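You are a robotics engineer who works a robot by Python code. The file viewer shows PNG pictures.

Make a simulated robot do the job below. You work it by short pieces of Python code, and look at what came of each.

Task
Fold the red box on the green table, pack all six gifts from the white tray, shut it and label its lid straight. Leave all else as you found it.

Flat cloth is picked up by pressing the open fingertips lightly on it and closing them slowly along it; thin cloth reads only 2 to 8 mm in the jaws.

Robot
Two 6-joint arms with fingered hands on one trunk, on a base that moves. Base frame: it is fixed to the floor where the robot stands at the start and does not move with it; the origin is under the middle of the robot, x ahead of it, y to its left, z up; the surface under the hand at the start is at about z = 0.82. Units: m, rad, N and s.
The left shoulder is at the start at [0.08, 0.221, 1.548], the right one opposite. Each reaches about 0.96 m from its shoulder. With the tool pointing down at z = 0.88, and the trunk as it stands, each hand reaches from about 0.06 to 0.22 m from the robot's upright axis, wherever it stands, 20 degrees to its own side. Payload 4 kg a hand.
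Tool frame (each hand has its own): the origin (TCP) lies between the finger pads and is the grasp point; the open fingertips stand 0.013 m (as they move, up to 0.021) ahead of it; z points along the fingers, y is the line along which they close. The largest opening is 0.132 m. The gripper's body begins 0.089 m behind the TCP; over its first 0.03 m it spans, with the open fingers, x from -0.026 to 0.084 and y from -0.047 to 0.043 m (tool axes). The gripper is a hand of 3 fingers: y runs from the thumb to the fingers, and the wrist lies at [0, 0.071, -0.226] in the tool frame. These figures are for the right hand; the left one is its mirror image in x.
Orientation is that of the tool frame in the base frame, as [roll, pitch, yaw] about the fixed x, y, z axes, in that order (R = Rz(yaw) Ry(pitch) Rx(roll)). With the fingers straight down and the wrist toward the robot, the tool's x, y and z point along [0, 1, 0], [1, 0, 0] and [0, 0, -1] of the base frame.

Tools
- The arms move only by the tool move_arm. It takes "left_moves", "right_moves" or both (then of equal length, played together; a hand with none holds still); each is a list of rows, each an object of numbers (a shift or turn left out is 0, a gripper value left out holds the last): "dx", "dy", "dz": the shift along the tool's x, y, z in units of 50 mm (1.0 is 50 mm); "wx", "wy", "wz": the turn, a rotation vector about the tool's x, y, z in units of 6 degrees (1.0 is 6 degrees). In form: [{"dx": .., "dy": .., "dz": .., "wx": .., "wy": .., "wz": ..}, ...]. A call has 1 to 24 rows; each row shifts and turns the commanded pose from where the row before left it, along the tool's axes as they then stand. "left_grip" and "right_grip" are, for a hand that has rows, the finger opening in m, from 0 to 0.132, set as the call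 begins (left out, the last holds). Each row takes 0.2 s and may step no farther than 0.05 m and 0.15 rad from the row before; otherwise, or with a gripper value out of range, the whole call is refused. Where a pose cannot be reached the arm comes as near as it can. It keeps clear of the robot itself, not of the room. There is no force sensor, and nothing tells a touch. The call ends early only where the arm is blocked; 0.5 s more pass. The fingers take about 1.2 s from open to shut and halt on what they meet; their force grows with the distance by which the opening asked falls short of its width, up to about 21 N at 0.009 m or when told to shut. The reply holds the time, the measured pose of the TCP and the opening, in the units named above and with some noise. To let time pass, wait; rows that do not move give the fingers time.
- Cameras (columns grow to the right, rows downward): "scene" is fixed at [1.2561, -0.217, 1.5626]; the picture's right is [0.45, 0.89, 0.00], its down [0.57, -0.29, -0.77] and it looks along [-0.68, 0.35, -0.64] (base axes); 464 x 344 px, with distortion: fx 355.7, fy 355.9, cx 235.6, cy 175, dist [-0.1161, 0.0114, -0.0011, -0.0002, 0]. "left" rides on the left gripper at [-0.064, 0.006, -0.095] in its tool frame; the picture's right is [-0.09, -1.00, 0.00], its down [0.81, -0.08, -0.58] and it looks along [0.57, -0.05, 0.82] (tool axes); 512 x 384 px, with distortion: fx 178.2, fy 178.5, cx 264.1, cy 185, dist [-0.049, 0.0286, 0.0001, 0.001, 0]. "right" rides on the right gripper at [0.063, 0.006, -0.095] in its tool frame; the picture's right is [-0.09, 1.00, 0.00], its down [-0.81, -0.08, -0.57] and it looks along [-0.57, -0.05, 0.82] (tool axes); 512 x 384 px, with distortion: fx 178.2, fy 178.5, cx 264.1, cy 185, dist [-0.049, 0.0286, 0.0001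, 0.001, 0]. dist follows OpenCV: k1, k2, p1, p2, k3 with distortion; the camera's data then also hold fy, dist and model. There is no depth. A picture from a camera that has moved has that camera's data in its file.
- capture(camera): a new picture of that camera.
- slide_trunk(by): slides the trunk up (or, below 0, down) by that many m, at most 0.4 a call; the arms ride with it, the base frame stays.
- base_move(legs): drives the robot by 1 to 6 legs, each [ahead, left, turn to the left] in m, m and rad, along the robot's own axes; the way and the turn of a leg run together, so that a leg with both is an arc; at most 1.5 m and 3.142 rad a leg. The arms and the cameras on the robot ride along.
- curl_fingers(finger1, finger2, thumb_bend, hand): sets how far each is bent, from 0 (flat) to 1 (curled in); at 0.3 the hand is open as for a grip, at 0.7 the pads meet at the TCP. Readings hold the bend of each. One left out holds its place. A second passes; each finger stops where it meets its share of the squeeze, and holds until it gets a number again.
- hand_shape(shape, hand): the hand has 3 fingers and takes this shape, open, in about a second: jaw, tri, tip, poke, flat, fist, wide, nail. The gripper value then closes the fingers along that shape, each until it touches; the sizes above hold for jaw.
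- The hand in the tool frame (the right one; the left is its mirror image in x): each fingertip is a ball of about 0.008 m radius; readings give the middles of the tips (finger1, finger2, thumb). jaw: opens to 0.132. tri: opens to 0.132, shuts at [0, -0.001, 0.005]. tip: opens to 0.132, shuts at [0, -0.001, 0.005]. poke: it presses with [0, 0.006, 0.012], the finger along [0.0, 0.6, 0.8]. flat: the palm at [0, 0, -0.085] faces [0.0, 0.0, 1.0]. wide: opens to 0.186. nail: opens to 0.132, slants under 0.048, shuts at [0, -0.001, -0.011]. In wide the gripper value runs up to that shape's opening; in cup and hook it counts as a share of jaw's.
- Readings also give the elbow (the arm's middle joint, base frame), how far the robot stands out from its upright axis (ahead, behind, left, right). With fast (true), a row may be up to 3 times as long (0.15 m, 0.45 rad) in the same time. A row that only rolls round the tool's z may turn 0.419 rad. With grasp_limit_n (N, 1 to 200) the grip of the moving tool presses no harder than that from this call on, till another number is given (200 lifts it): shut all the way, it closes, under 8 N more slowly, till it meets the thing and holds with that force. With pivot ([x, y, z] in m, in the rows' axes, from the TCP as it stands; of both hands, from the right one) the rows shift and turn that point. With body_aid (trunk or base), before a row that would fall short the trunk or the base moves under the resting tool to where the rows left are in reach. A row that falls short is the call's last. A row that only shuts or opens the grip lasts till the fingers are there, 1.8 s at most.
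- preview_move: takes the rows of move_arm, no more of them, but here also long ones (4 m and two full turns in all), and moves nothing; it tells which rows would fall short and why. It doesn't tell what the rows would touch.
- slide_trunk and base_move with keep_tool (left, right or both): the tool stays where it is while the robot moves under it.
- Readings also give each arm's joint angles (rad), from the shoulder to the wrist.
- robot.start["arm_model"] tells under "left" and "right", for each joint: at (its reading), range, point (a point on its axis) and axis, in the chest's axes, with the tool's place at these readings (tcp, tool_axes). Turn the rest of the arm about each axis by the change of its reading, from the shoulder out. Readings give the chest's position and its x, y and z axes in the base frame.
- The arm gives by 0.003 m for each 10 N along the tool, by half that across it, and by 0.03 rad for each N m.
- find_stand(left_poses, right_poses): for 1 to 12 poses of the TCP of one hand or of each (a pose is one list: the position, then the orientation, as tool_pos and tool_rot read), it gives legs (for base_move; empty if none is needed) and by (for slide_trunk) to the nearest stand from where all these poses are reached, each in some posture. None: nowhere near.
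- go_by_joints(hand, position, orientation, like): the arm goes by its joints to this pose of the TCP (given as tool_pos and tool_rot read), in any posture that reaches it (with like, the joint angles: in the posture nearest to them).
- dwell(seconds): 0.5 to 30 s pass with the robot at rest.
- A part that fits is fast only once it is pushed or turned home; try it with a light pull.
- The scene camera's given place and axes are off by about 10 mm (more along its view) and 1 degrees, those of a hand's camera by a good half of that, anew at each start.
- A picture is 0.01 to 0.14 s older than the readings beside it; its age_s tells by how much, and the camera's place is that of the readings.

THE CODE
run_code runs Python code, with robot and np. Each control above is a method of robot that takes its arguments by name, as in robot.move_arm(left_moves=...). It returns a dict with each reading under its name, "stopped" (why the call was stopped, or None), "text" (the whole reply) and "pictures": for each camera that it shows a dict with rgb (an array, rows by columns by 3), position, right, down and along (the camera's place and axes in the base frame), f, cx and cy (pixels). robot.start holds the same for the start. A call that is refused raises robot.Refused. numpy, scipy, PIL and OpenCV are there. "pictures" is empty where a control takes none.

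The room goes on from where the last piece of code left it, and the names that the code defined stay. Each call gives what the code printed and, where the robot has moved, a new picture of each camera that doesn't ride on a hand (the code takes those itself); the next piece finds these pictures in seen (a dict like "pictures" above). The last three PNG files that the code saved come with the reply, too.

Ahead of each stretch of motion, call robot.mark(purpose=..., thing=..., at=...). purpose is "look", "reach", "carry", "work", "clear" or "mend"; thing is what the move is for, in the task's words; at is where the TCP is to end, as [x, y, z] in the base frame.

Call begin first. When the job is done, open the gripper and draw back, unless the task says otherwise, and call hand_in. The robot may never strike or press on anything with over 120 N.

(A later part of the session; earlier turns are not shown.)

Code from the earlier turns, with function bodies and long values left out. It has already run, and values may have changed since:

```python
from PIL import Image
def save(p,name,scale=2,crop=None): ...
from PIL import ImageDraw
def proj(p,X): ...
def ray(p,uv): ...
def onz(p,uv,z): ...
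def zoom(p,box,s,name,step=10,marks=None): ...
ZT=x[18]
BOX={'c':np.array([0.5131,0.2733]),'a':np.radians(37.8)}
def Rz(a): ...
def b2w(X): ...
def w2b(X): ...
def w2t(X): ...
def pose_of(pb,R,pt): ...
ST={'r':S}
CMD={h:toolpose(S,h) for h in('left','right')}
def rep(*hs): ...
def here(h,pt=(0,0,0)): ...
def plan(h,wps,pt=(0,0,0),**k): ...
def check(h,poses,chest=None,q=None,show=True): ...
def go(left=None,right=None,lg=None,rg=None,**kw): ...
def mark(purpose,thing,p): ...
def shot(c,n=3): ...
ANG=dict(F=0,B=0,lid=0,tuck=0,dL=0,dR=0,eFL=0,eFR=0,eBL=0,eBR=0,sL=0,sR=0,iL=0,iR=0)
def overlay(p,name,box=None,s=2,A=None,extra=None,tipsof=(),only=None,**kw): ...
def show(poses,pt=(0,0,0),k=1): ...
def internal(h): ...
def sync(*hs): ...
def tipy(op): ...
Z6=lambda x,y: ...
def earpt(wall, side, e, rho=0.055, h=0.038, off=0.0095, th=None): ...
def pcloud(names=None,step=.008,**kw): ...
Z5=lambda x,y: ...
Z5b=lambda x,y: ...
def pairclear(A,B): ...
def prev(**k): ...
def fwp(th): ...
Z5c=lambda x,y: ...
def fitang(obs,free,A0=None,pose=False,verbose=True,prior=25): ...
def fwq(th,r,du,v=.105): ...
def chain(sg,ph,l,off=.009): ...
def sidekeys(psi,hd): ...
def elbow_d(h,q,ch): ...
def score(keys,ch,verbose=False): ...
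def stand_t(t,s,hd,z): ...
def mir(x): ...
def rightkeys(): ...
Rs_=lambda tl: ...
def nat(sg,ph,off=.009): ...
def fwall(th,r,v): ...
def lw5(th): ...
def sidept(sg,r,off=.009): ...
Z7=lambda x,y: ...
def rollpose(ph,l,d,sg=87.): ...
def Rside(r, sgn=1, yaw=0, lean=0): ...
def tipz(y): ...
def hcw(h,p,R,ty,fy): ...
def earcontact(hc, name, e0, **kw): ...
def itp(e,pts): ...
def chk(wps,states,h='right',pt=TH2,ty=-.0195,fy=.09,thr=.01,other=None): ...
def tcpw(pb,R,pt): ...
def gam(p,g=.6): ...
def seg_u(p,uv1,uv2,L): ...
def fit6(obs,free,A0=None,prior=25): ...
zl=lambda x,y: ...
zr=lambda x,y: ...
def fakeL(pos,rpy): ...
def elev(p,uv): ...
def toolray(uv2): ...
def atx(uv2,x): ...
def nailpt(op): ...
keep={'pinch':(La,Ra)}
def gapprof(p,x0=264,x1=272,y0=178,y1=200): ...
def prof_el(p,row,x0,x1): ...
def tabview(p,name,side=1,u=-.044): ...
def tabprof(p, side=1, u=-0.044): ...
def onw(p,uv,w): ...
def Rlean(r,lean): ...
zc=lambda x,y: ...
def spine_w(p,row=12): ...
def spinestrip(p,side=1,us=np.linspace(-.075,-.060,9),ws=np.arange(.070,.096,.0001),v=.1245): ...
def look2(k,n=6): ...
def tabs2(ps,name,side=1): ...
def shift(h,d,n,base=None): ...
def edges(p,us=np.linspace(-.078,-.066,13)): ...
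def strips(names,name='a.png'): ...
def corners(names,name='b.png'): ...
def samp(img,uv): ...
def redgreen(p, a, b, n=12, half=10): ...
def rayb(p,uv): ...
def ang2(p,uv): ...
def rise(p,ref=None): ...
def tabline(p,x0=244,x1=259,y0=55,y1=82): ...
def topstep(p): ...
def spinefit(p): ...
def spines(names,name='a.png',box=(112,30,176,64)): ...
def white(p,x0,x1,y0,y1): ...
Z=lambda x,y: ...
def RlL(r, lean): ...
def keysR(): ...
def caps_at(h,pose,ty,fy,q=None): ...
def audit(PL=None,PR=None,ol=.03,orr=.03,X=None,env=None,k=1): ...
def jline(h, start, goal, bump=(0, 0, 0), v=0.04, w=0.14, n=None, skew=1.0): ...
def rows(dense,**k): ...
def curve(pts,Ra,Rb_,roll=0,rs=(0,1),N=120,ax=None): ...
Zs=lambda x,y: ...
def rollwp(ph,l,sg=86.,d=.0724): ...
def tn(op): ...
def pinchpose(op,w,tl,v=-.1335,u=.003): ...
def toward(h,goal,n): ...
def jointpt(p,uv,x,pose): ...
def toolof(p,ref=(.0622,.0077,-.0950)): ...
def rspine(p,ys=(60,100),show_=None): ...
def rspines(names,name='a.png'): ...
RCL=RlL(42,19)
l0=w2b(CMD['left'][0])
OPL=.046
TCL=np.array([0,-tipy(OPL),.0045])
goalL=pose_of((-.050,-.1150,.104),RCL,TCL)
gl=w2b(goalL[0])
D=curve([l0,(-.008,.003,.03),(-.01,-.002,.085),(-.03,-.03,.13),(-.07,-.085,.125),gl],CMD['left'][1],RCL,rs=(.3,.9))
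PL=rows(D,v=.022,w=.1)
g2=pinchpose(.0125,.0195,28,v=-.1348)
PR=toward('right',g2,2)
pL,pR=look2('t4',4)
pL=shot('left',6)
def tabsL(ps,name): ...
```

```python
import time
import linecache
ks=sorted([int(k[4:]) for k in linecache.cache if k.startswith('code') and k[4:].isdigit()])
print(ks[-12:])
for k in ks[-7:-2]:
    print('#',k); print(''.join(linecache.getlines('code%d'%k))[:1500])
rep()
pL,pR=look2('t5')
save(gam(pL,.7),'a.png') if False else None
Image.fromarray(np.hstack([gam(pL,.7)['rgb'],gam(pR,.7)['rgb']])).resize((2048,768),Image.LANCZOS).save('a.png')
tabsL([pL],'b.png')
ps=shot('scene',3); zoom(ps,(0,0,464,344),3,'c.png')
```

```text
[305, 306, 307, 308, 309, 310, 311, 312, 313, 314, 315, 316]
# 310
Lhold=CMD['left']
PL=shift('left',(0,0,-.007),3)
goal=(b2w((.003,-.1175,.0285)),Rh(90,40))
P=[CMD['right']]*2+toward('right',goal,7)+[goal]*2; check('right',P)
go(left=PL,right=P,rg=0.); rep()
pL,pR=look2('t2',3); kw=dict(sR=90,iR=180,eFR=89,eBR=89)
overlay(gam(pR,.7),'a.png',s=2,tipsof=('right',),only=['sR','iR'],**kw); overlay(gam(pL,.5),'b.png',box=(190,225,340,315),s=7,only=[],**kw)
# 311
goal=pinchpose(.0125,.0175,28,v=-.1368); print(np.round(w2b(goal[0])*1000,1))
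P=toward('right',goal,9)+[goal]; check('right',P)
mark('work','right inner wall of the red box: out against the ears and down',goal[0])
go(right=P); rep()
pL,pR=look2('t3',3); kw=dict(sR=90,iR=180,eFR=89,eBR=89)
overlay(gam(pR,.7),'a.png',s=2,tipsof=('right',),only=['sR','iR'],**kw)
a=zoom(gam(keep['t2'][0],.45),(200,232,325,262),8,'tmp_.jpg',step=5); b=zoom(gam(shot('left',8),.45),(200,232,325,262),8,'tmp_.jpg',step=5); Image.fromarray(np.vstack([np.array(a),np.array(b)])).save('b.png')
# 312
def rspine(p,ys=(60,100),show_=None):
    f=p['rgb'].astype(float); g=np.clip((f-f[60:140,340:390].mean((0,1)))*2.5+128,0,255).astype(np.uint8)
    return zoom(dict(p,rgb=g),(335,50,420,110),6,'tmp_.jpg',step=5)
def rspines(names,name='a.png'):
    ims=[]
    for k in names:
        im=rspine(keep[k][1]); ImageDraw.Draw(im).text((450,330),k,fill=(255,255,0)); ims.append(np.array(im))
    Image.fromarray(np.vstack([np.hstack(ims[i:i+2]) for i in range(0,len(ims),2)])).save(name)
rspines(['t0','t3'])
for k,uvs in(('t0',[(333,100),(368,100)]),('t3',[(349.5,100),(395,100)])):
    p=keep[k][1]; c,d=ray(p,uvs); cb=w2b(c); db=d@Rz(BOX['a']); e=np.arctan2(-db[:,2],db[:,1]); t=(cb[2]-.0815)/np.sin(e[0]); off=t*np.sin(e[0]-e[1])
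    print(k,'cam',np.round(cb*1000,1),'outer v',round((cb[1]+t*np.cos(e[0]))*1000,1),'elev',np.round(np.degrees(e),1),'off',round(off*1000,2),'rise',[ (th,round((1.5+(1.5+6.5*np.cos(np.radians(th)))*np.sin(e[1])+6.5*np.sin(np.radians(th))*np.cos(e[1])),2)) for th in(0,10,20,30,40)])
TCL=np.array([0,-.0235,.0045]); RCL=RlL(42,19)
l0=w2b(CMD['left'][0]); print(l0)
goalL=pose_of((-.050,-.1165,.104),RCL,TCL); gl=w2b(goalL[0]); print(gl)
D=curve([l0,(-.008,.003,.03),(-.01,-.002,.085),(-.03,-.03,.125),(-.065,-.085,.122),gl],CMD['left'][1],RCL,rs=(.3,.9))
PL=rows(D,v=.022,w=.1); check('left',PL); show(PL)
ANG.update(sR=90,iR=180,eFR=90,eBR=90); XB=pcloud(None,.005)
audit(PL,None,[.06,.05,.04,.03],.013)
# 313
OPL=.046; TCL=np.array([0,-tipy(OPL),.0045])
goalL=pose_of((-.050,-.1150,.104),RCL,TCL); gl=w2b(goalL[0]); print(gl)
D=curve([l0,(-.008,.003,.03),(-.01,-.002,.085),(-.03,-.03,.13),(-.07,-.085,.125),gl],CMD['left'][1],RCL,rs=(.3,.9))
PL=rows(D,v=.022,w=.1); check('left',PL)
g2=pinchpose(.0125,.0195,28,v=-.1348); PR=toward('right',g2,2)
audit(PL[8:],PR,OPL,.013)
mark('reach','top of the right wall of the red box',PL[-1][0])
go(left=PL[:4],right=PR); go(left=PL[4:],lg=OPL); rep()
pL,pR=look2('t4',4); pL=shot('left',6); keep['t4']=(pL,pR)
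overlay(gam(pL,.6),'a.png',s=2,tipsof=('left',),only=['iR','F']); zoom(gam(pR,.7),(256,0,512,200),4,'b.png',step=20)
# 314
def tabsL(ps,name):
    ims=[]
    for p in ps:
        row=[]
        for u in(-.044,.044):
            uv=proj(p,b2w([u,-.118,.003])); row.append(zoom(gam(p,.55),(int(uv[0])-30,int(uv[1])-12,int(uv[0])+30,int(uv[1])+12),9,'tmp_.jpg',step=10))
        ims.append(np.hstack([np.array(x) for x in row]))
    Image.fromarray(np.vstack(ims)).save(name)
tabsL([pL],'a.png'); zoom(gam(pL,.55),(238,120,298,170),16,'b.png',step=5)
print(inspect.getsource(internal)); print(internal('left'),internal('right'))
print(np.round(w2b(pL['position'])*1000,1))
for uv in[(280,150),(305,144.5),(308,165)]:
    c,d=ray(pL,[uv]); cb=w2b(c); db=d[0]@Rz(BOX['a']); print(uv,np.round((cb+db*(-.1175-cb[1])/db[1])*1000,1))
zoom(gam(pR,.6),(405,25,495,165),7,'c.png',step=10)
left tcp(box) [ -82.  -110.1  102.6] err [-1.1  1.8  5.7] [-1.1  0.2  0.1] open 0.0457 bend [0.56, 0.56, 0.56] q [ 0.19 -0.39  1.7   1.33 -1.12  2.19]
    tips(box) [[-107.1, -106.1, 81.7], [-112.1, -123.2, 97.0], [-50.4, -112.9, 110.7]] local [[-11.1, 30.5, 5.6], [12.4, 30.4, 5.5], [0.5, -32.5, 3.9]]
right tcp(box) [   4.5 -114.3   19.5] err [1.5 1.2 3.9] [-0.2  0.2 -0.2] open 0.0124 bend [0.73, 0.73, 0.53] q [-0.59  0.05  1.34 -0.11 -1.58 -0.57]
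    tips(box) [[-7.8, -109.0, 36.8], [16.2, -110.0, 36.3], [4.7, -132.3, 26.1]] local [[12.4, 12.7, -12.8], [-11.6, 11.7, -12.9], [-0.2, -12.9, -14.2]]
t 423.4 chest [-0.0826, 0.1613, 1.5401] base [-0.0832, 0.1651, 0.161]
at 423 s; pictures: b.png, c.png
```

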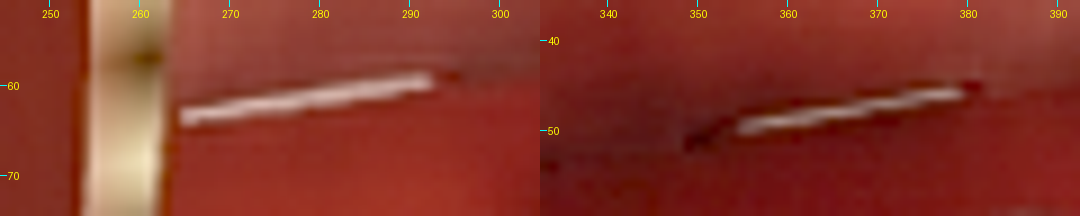

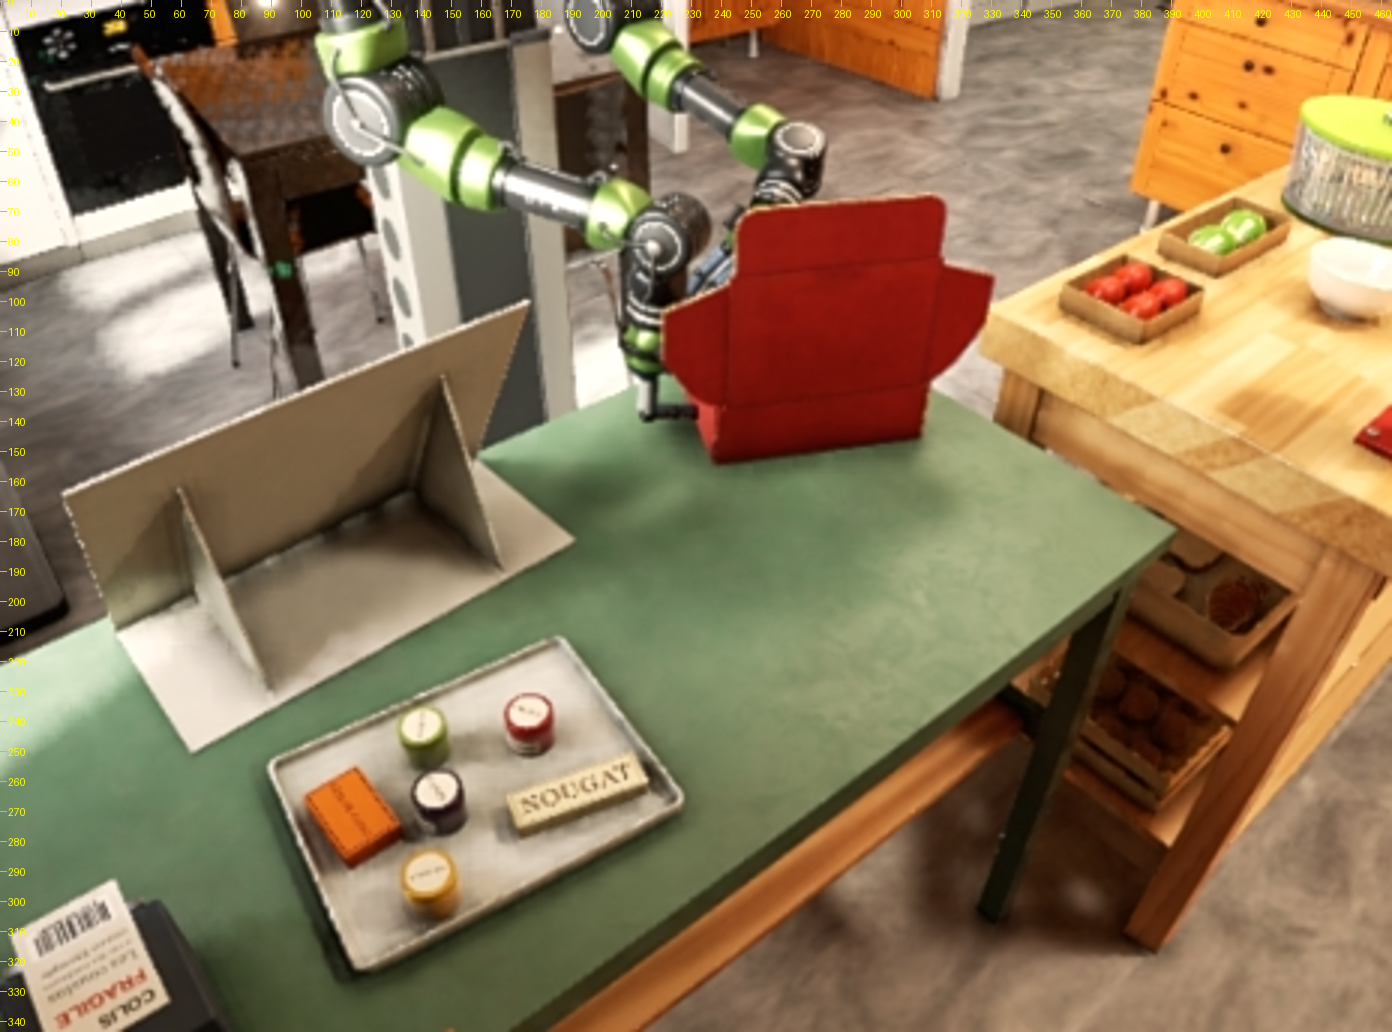

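```python
zoom(gam(pL,.7),(0,0,512,384),2,'a.png',step=50); zoom(gam(pR,.7),(0,0,512,384),2,'b.png',step=50)
```

```text
at 423 s; pictures: a.png, b.png
```

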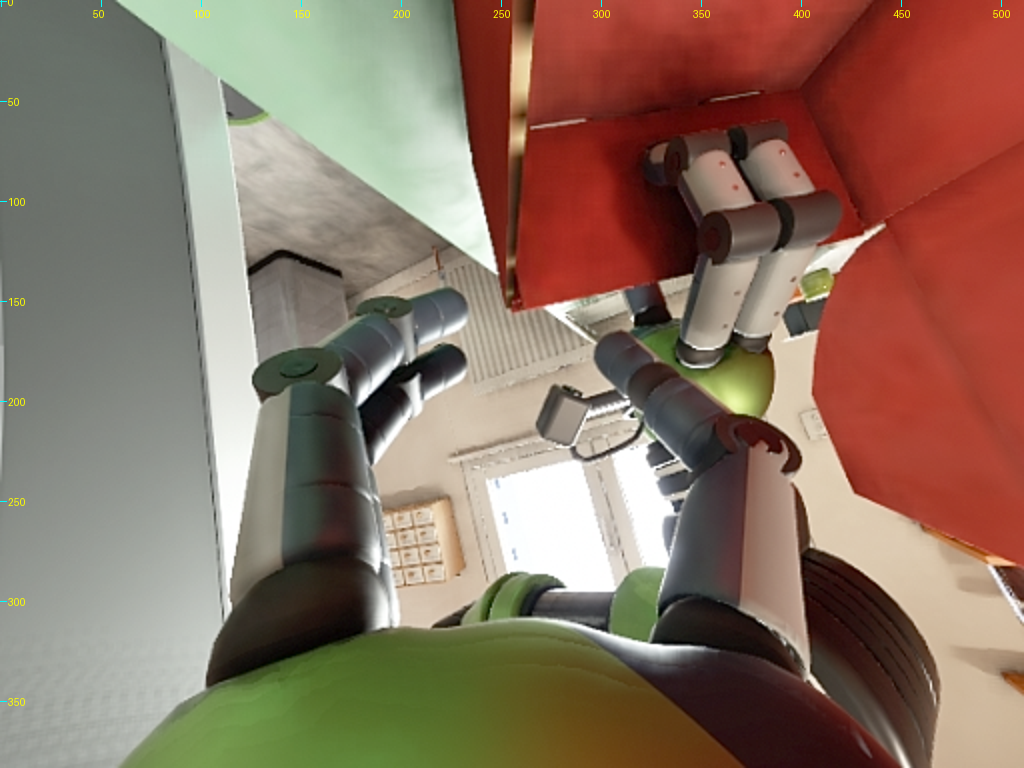

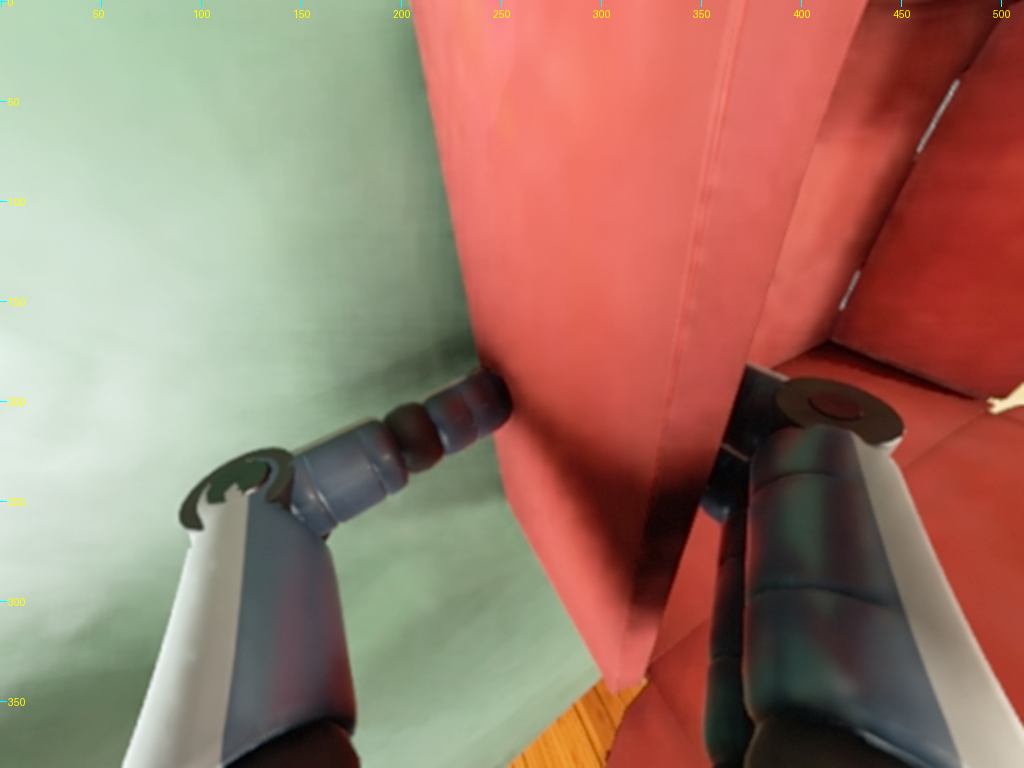

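```python
sync('left')
print(np.round(w2b(here('left',TCL)[0])*1000,1))
P=plan('left',[((-.050,-.1165,.097),RCL),((-.050,-.1145,.0855),RCL)],pt=TCL,v=.005)
P=P+[P[-1]]*3
check('left',P); show(P,TCL)
mark('work','top of the right wall of the red box: press the tabs into their slots',P[-1][0])
go(left=P); rep()
pL,pR=look2('t6')
tabsL([keep['t5'][0],pL],'a.png'); rspines(['t5','t6'],'b.png'); zoom(gam(pL,.6),(230,110,400,210),6,'c.png',step=10)
```

```text
[ -51.7 -113.   109.7]
left 10 rows: ik err 0.0000 margin 0.77 max step 0.02 stand clear 0.320 (row 3) min|q6| 1.09 end q [ 0.18 -0.36  1.61  1.35 -1.09  2.11]
[[-51, -114, 108], [-51, -115, 104], [-50, -116, 100], [-50, -116, 96], [-50, -115, 91], [-50, -115, 87], [-50, -114, 86], [-50, -114, 86], [-50, -114, 86], [-50, -114, 86]]
left tcp(box) [ -81.3 -113.8   83.4] err [-0.4 -2.3  5. ] [-1.5 -1.4 -0.3] open 0.0476 bend [0.56, 0.56, 0.55] q [ 0.19 -0.37  1.61  1.39 -1.11  2.09]
    tips(box) [[-105.8, -109.7, 61.8], [-111.3, -126.7, 77.1], [-48.5, -117.0, 92.1]] local [[-11.1, 30.5, 5.6], [12.4, 30.4, 5.5], [0.1, -33.8, 4.7]]
right tcp(box) [   4.5 -114.1   19.6] err [1.5 1.4 4. ] [-0.2  0.  -0.3] open 0.0122 bend [0.73, 0.73, 0.54] q [-0.59  0.06  1.34 -0.11 -1.57 -0.57]
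    tips(box) [[-7.8, -108.7, 36.8], [17.1, -108.9, 35.8], [4.2, -131.3, 25.0]] local [[12.4, 12.7, -12.8], [-12.5, 12.2, -11.9], [0.2, -12.7, -12.8]]
t 425.7 chest [-0.0852, 0.1615, 1.5401] base [-0.0832, 0.1651, 0.161]
at 426 s; pictures: scene, a.png, b.png, c.png
```

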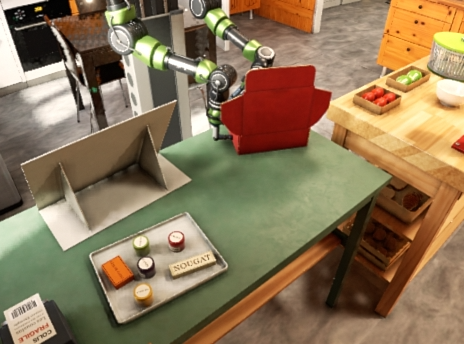

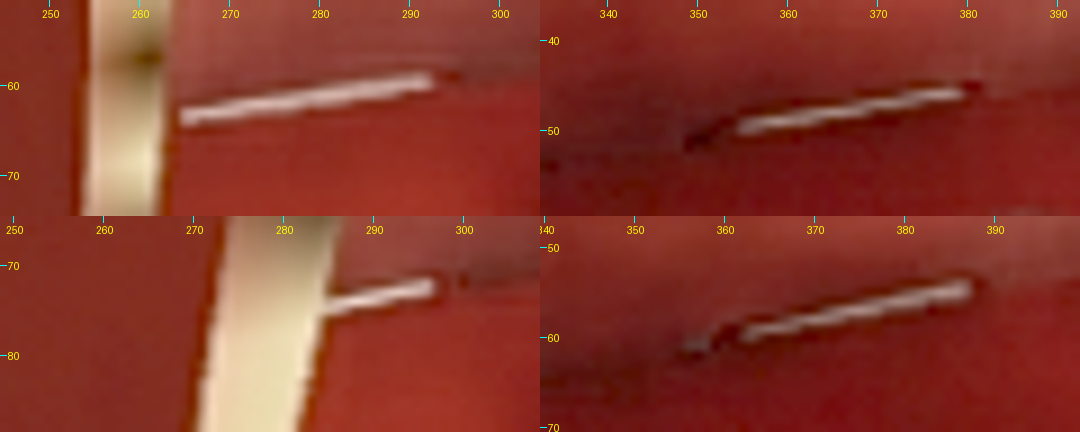

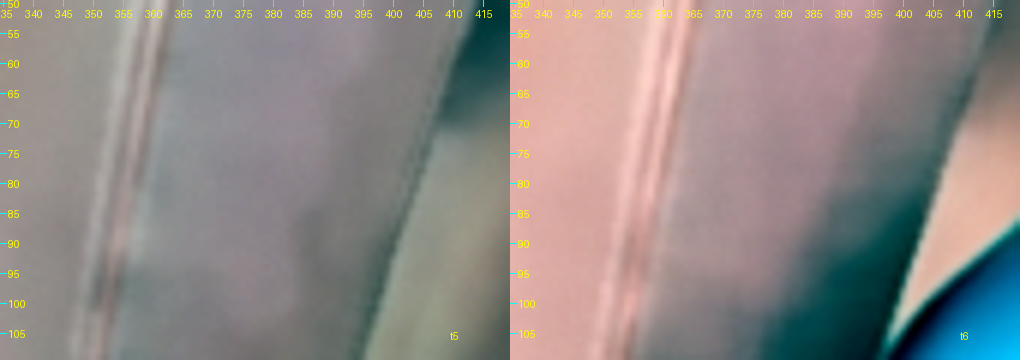

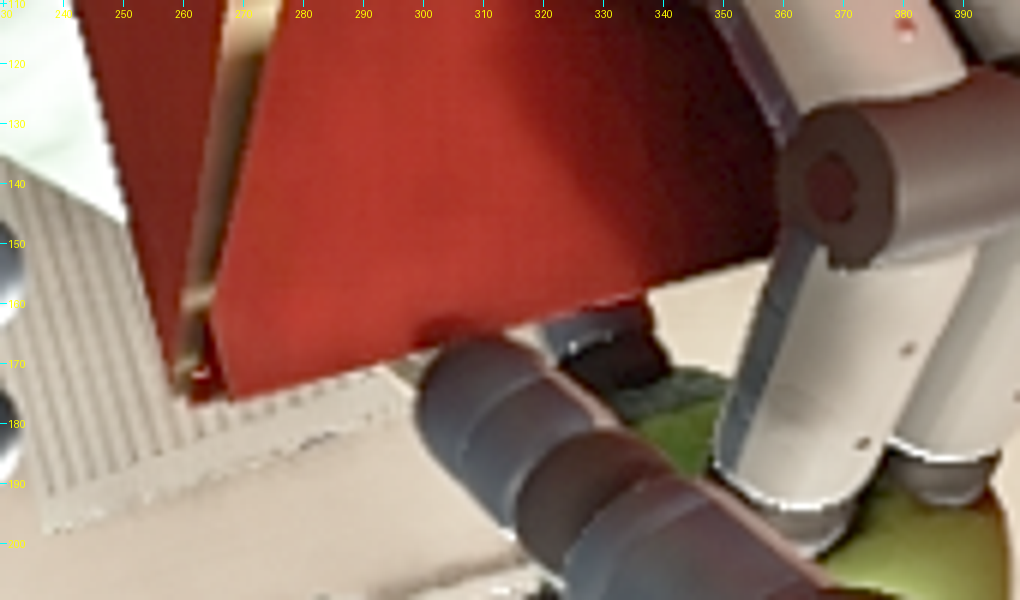

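```python
print(ST['r']['text'][:700])
print(np.round(w2b(pL['position'])*1000,1))
pL=shot('left',12)
im=zoom(gam(pL,.6),(250,150,285,185),26,'a.png',step=5)
for uv,v in[((261,177),-.126),((261,177),-.123),((268,176),-.1175),((280,173.5),-.1175),((335,158),-.1175),((355,153),-.1175)]:
    c,d=ray(pL,[uv]); cb=w2b(c); db=d[0]@Rz(BOX['a']); print(uv,np.round((cb+db*(v-cb[1])/db[1])*1000,1))
zoom(gam(keep['t5'][1],.55),(410,30,500,165),7,'b.png',step=10)
print(list(keep.keys()))
```

```text
clock: 425.7
left_tool_pos: [0.2425, 0.2835, 0.9027]
left_tool_rot: [-2.667, -0.702, -2.128]
left_opening: 0.0476
left_shape: jaw
left_bend: [0.56, 0.56, 0.55]
left_fingertips: [[-0.0111, 0.0305, 0.0056], [0.0124, 0.0304, 0.0055], [0.0001, -0.0338, 0.0047]]
left_joint angles: [0.19, -0.367, 0.0, 1.613, 1.388, -1.11, 2.094]
left_elbow: [-0.1309, 0.3584, 1.1787]
right_tool_pos: [0.3258, 0.2627, 0.8389]
right_tool_rot: [2.656, 0.0, 2.895]
right_opening: 0.0122
right_shape: nail
right_bend: [0.73, 0.73, 0.54]
right_fingertips: [[0.0124, 0.0127, -0.0128], [-0.0125, 0.0122, -0.0119], [0.0002, -0.0127, -0.0128]]
right_joint angles: [-0.59, 0.058, 0.0, 1.339, -0.113, -1.574, -0.567]
right_elbow: [0.
[-98.   11.4 111.3]
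(261, 177) [ -82.7 -126.    81.4]
(261, 177) [ -83.1 -123.    82. ]
(268, 176) [ -78.4 -117.5   83.9]
(280, 173.5) [ -69.1 -117.5   84.4]
(335, 158) [ -23.2 -117.5   83.9]
(355, 153) [  -5.6 -117.5   84.2]
['pinch', 'press', 'look', 'p2', 'p3', 'p4', 'p5', 'p6', 'p7', 'p8', 'p9', 'p10', 'p11', 'p12', 'p13', 'p14', 'p15', 'p16', 'p17', 'p18', 'p1', 'p1R', 'p1L', 'q2', 'q2L', 'q3', 'q4', 'q5', 'q6', 'q7', 'q8', 'q9', 'q10', 'r1', 'r2', 'r3', 'r4', 'r5', 'r6', 'r7', 'r8', 'r9', 's0', 's1', 's2', 's3', 's4', 's5', 's6', 's7', 's8', 's9', 't0', 't1', 't2', 't3', 't4', 't5', 't6']
at 426 s; pictures: a.png, b.png
```

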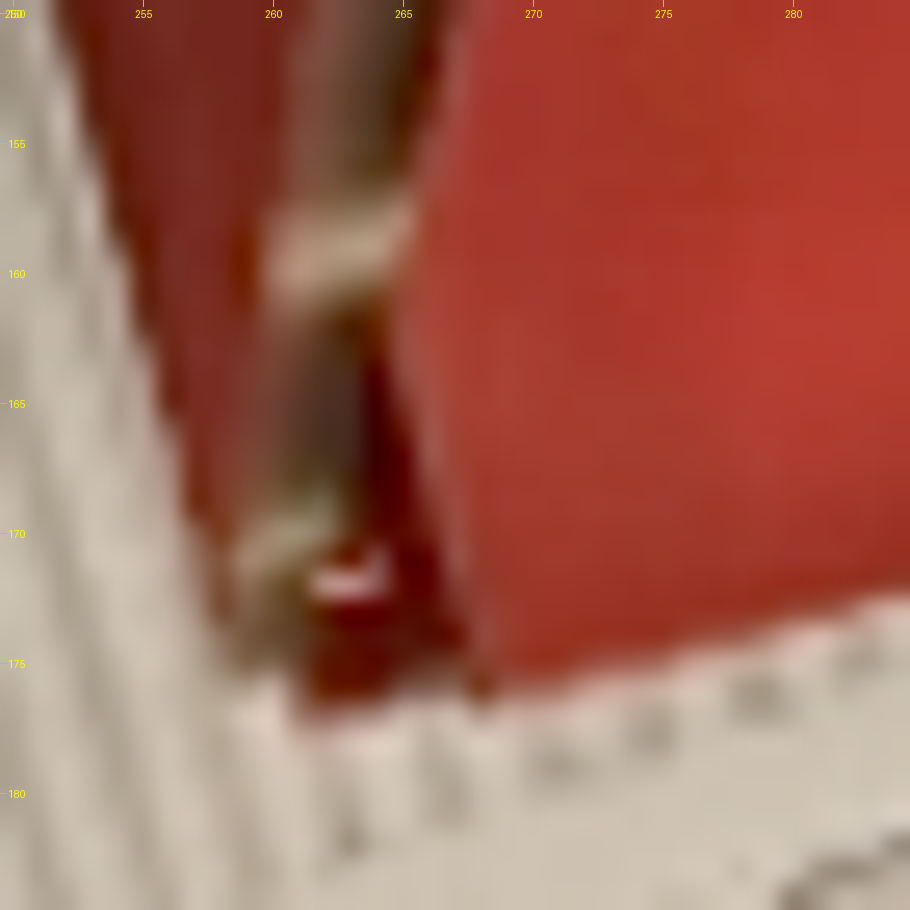

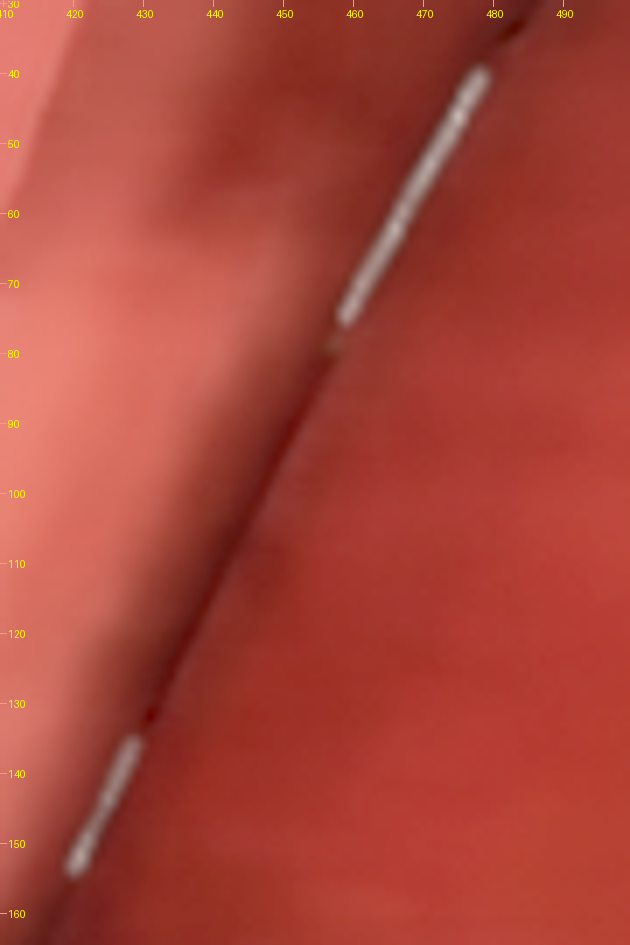

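```python
P=plan('left',[((-.050,-.1125,.0815),RCL)],pt=TCL,v=.003); P=P+[P[-1]]*3
go(left=P); rep('left'); look2('t7')
P=plan('left',[((-.050,-.1145,.089),RCL)],pt=TCL,v=.003)
mark('clear','right wall of the red box: ease the pinch and see that the tabs hold',CMD['right'][0])
go(left=P,right=[CMD['right']]*4,rg=.036); rep()
pL,pR=look2('t8')
tabsL([keep[k][0] for k in('t6','t7','t8')],'a.png'); rspines(['t5','t6','t7','t8'],'b.png'); zoom(gam(pL,.7),(200,0,456,200),4,'c.png',step=20)
```

```text
left tcp(box) [ -78.7 -111.3   85. ] err [ 2.1 -1.8 10.6] [-1.7 -2.  -0.4] open 0.0462 bend [0.56, 0.56, 0.56] q [ 0.2  -0.36  1.6   1.4  -1.12  2.08]
    tips(box) [[-103.0, -107.2, 63.1], [-108.7, -124.2, 78.4], [-47.0, -113.0, 94.1]] local [[-11.1, 30.5, 5.6], [12.4, 30.4, 5.5], [-0.7, -32.9, 3.4]]
t 426.8 chest [-0.0848, 0.1611, 1.5406] base [-0.0832, 0.1651, 0.161]
left tcp(box) [ -79.5 -112.1   86.2] err [ 1.4 -0.6  4.3] [-1.5 -0.7 -0.3] open 0.0451 bend [0.56, 0.56, 0.56] q [ 0.18 -0.37  1.62  1.37 -1.1   2.12]
    tips(box) [[-104.3, -108.0, 64.9], [-109.6, -125.0, 80.3], [-48.5, -114.5, 95.2]] local [[-11.1, 30.5, 5.6], [12.4, 30.4, 5.5], [0.5, -32.2, 3.2]]
right tcp(box) [   3.2 -113.9   16.2] err [0.2 1.6 0.6] [ 0.2  0.2 -0.2] open 0.0362 bend [0.64, 0.64, 0.48] q [-0.59  0.05  1.34 -0.11 -1.57 -0.57]
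    tips(box) [[-9.1, -95.8, 38.6], [15.8, -96.2, 38.0], [3.5, -143.1, 13.9]] local [[12.4, 26.5, -11.1], [-12.5, 26.0, -10.9], [-0.4, -26.8, -11.8]]
t 429.5 chest [-0.0825, 0.1617, 1.54] base [-0.0832, 0.1651, 0.161]
at 430 s; pictures: scene, a.png, b.png, c.png
```

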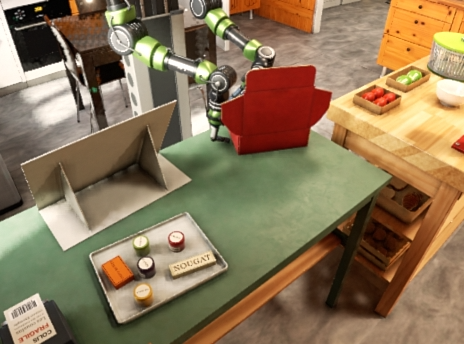

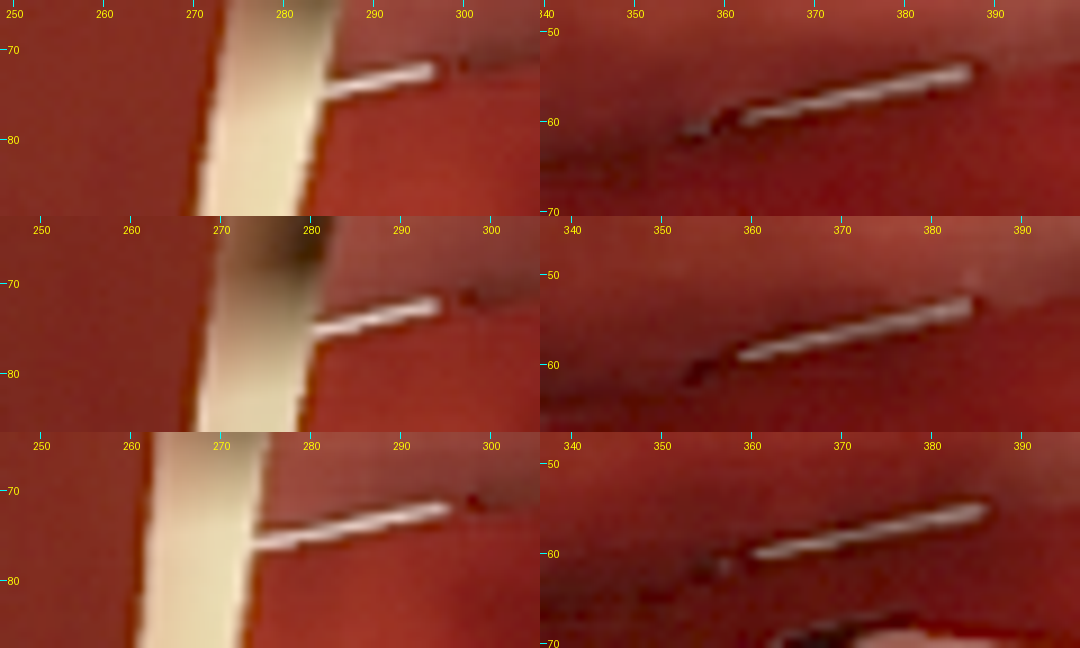

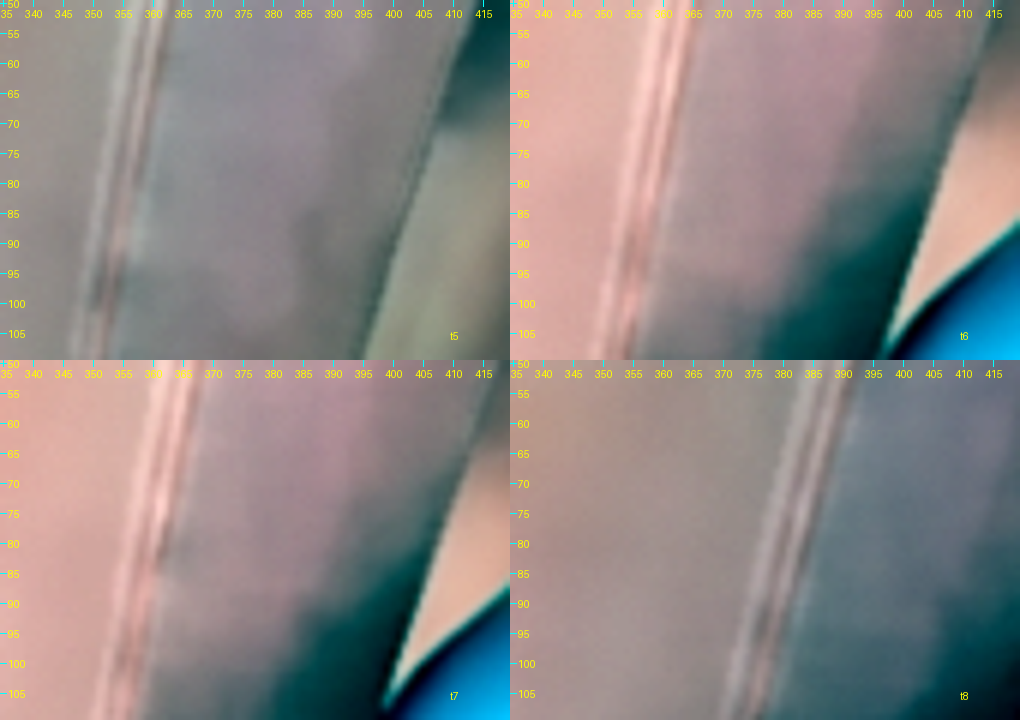

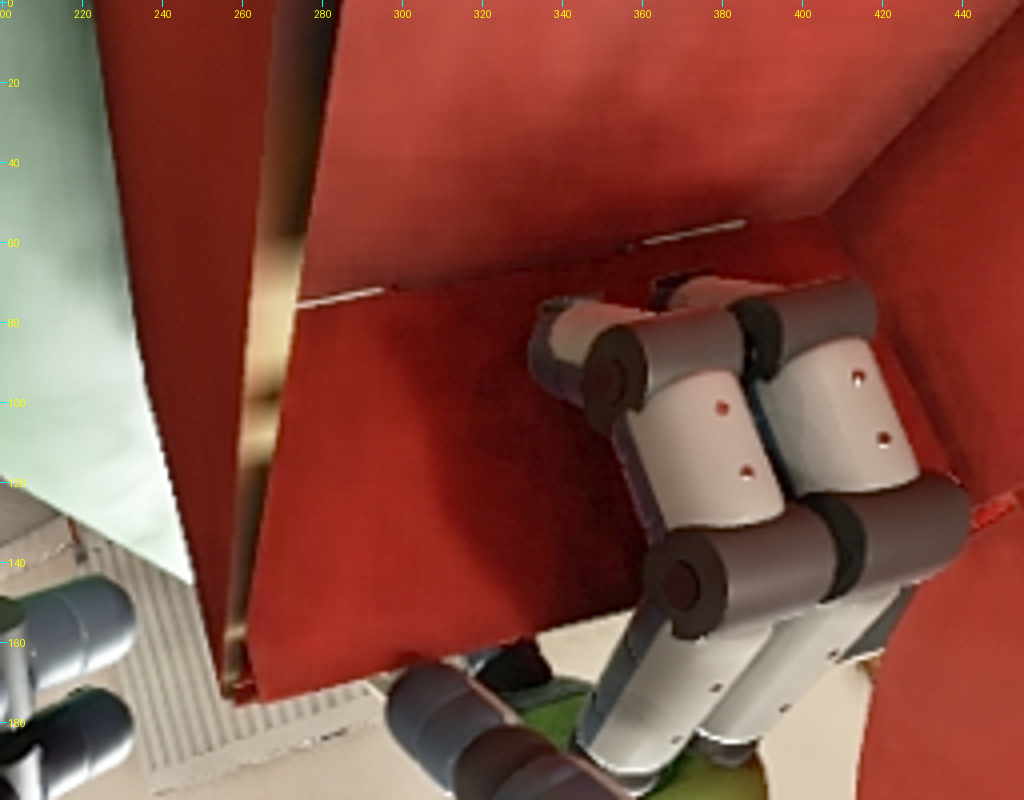

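```python
ps=shot('scene',14); keep['sc_tray']=ps
zoom(ps,(85,205,235,330),9,'a.png',step=5)
```

```text
at 430 s; pictures: a.png
```

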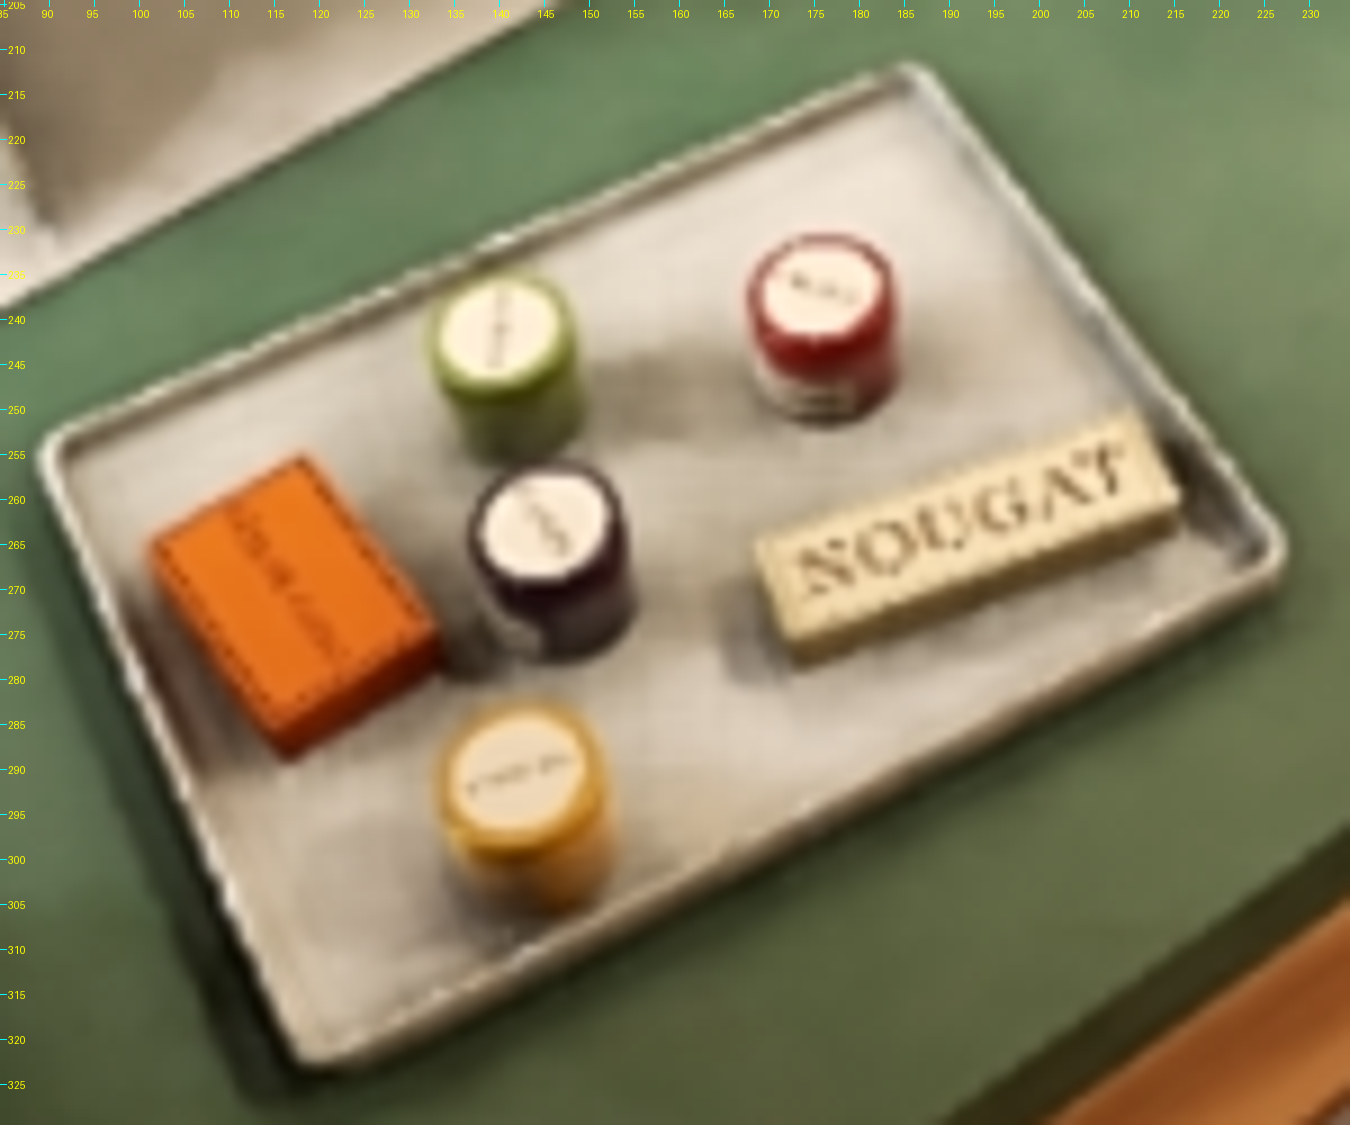

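```python
from scipy.optimize import least_squares
ZF=ZT+.002
G={}
ang=np.linspace(0,2*np.pi,90)
def circ(c,r,z): return np.c_[c[0]+r*np.cos(ang),c[1]+r*np.sin(ang),z+0*ang]
J={'red':((175.7,237.3),(167.5,184.2),251.8),'green':((140,241),(131.8,148.7),256),'purple':((145,262.7),(136.5,154),278.2),'yellow':((141.7,290.7),(132.5,151.5),306)}
ex=[]
for n,(tc,(x0,x1),yb) in J.items():
    def f(x):
        top=proj(ps,np.array([x[0],x[1],x[2]])); T=proj(ps,circ(x,x[3],x[2]-.003)); B=proj(ps,circ(x,x[3]-.001,ZF))
        return np.r_[top-tc,np.ptp(T[:,0])-(x1-x0),B[:,1].max()-yb]
    x=least_squares(f,[.7,-.15,.86,.02],x_scale=.01).x; print(n,np.round(x,4),'h',round(x[2]-ZF,4),'ts',np.round(w2t(x[:3])[:2],3)); G[n]=dict(c=x[:2],top=x[2],r=x[3])
    ex+=list(circ(x,x[3],x[2])[::6])+list(circ(x,x[3],ZF)[::6])
for n,top,bot in(('nougat',[(168.2,264.3),(210.3,250.2),(215.5,259.7),(172.8,274.6)],{2:(215.7,263.5),3:(173.7,279.3)}),('orange',[(100.8,264.8),(118,254.8),(133,274.6),(115.7,285.2)],{2:(133.8,278.7),3:(116.7,289.5)})):
    def cs(x,z): return np.array([[x[0],x[1],z]])+np.array([[-1,-1,0],[-1,1,0],[1,1,0],[1,-1,0]])*[x[3]/2,x[4]/2,0]@Rz(x[5]).T
    def f(x): return np.r_[(proj(ps,cs(x,x[2]))-top).ravel(),(proj(ps,cs(x,ZF)[[2,3]])-[bot[2],bot[3]]).ravel()]
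    s=least_squares(f,[.7,-.15,.84,.05,.05,0.1],x_scale=[.01]*5+[.1]); x=s.x; print(n,np.round(x[:5],4),'h',round(x[2]-ZF,4),'yaw',np.degrees(x[5]).round(1),'res',np.abs(s.fun).max().round(2),'ts',np.round(w2t(x[:3])[:2],3))
    G[n]=dict(c=x[:2],top=x[2],dx=x[3],dy=x[4],yaw=x[5]); ex+=list(cs(x,x[2]))+list(cs(x,ZF))
TRAY=onz(ps,[(88,254),(186,210.3),(228.5,266),(118.5,323.5)],.833); print(np.round(TRAY,3),np.round(w2t(TRAY),3))
zoom(ps,(85,205,235,330),7,'a.png',step=10,marks=proj(ps,np.array(ex)))
zoom(ps,(0,280,80,344),12,'b.png',step=5)
```

```text
red [ 0.6744 -0.0848  0.8549  0.0212] h 0.0336 ts [ 0.638 -0.233]
green [ 0.6475 -0.1706  0.8566  0.0213] h 0.0353 ts [ 0.593 -0.311]
purple [ 0.7176 -0.1782  0.857   0.0208] h 0.0357 ts [ 0.66  -0.334]
yellow [ 0.7854 -0.2069  0.8532  0.0213] h 0.0319 ts [ 0.719 -0.377]
nougat [ 0.7523 -0.0726  0.8389  0.0327  0.1094] h 0.0176 yaw -2.3 res 0.41 ts [ 0.717 -0.239]
orange [ 0.6931 -0.2457  0.8384  0.0755  0.0468] h 0.0171 yaw 14.3 res 0.39 ts [ 0.621 -0.394]
[[ 0.61  -0.302  0.833]
 [ 0.577 -0.021  0.833]
 [ 0.798  0.004  0.833]
 [ 0.829 -0.276  0.833]] [[ 0.528 -0.431  0.833]
 [ 0.558 -0.149  0.833]
 [ 0.779 -0.175  0.833]
 [ 0.746 -0.454  0.833]]
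at 430 s; pictures: a.png, b.png
```

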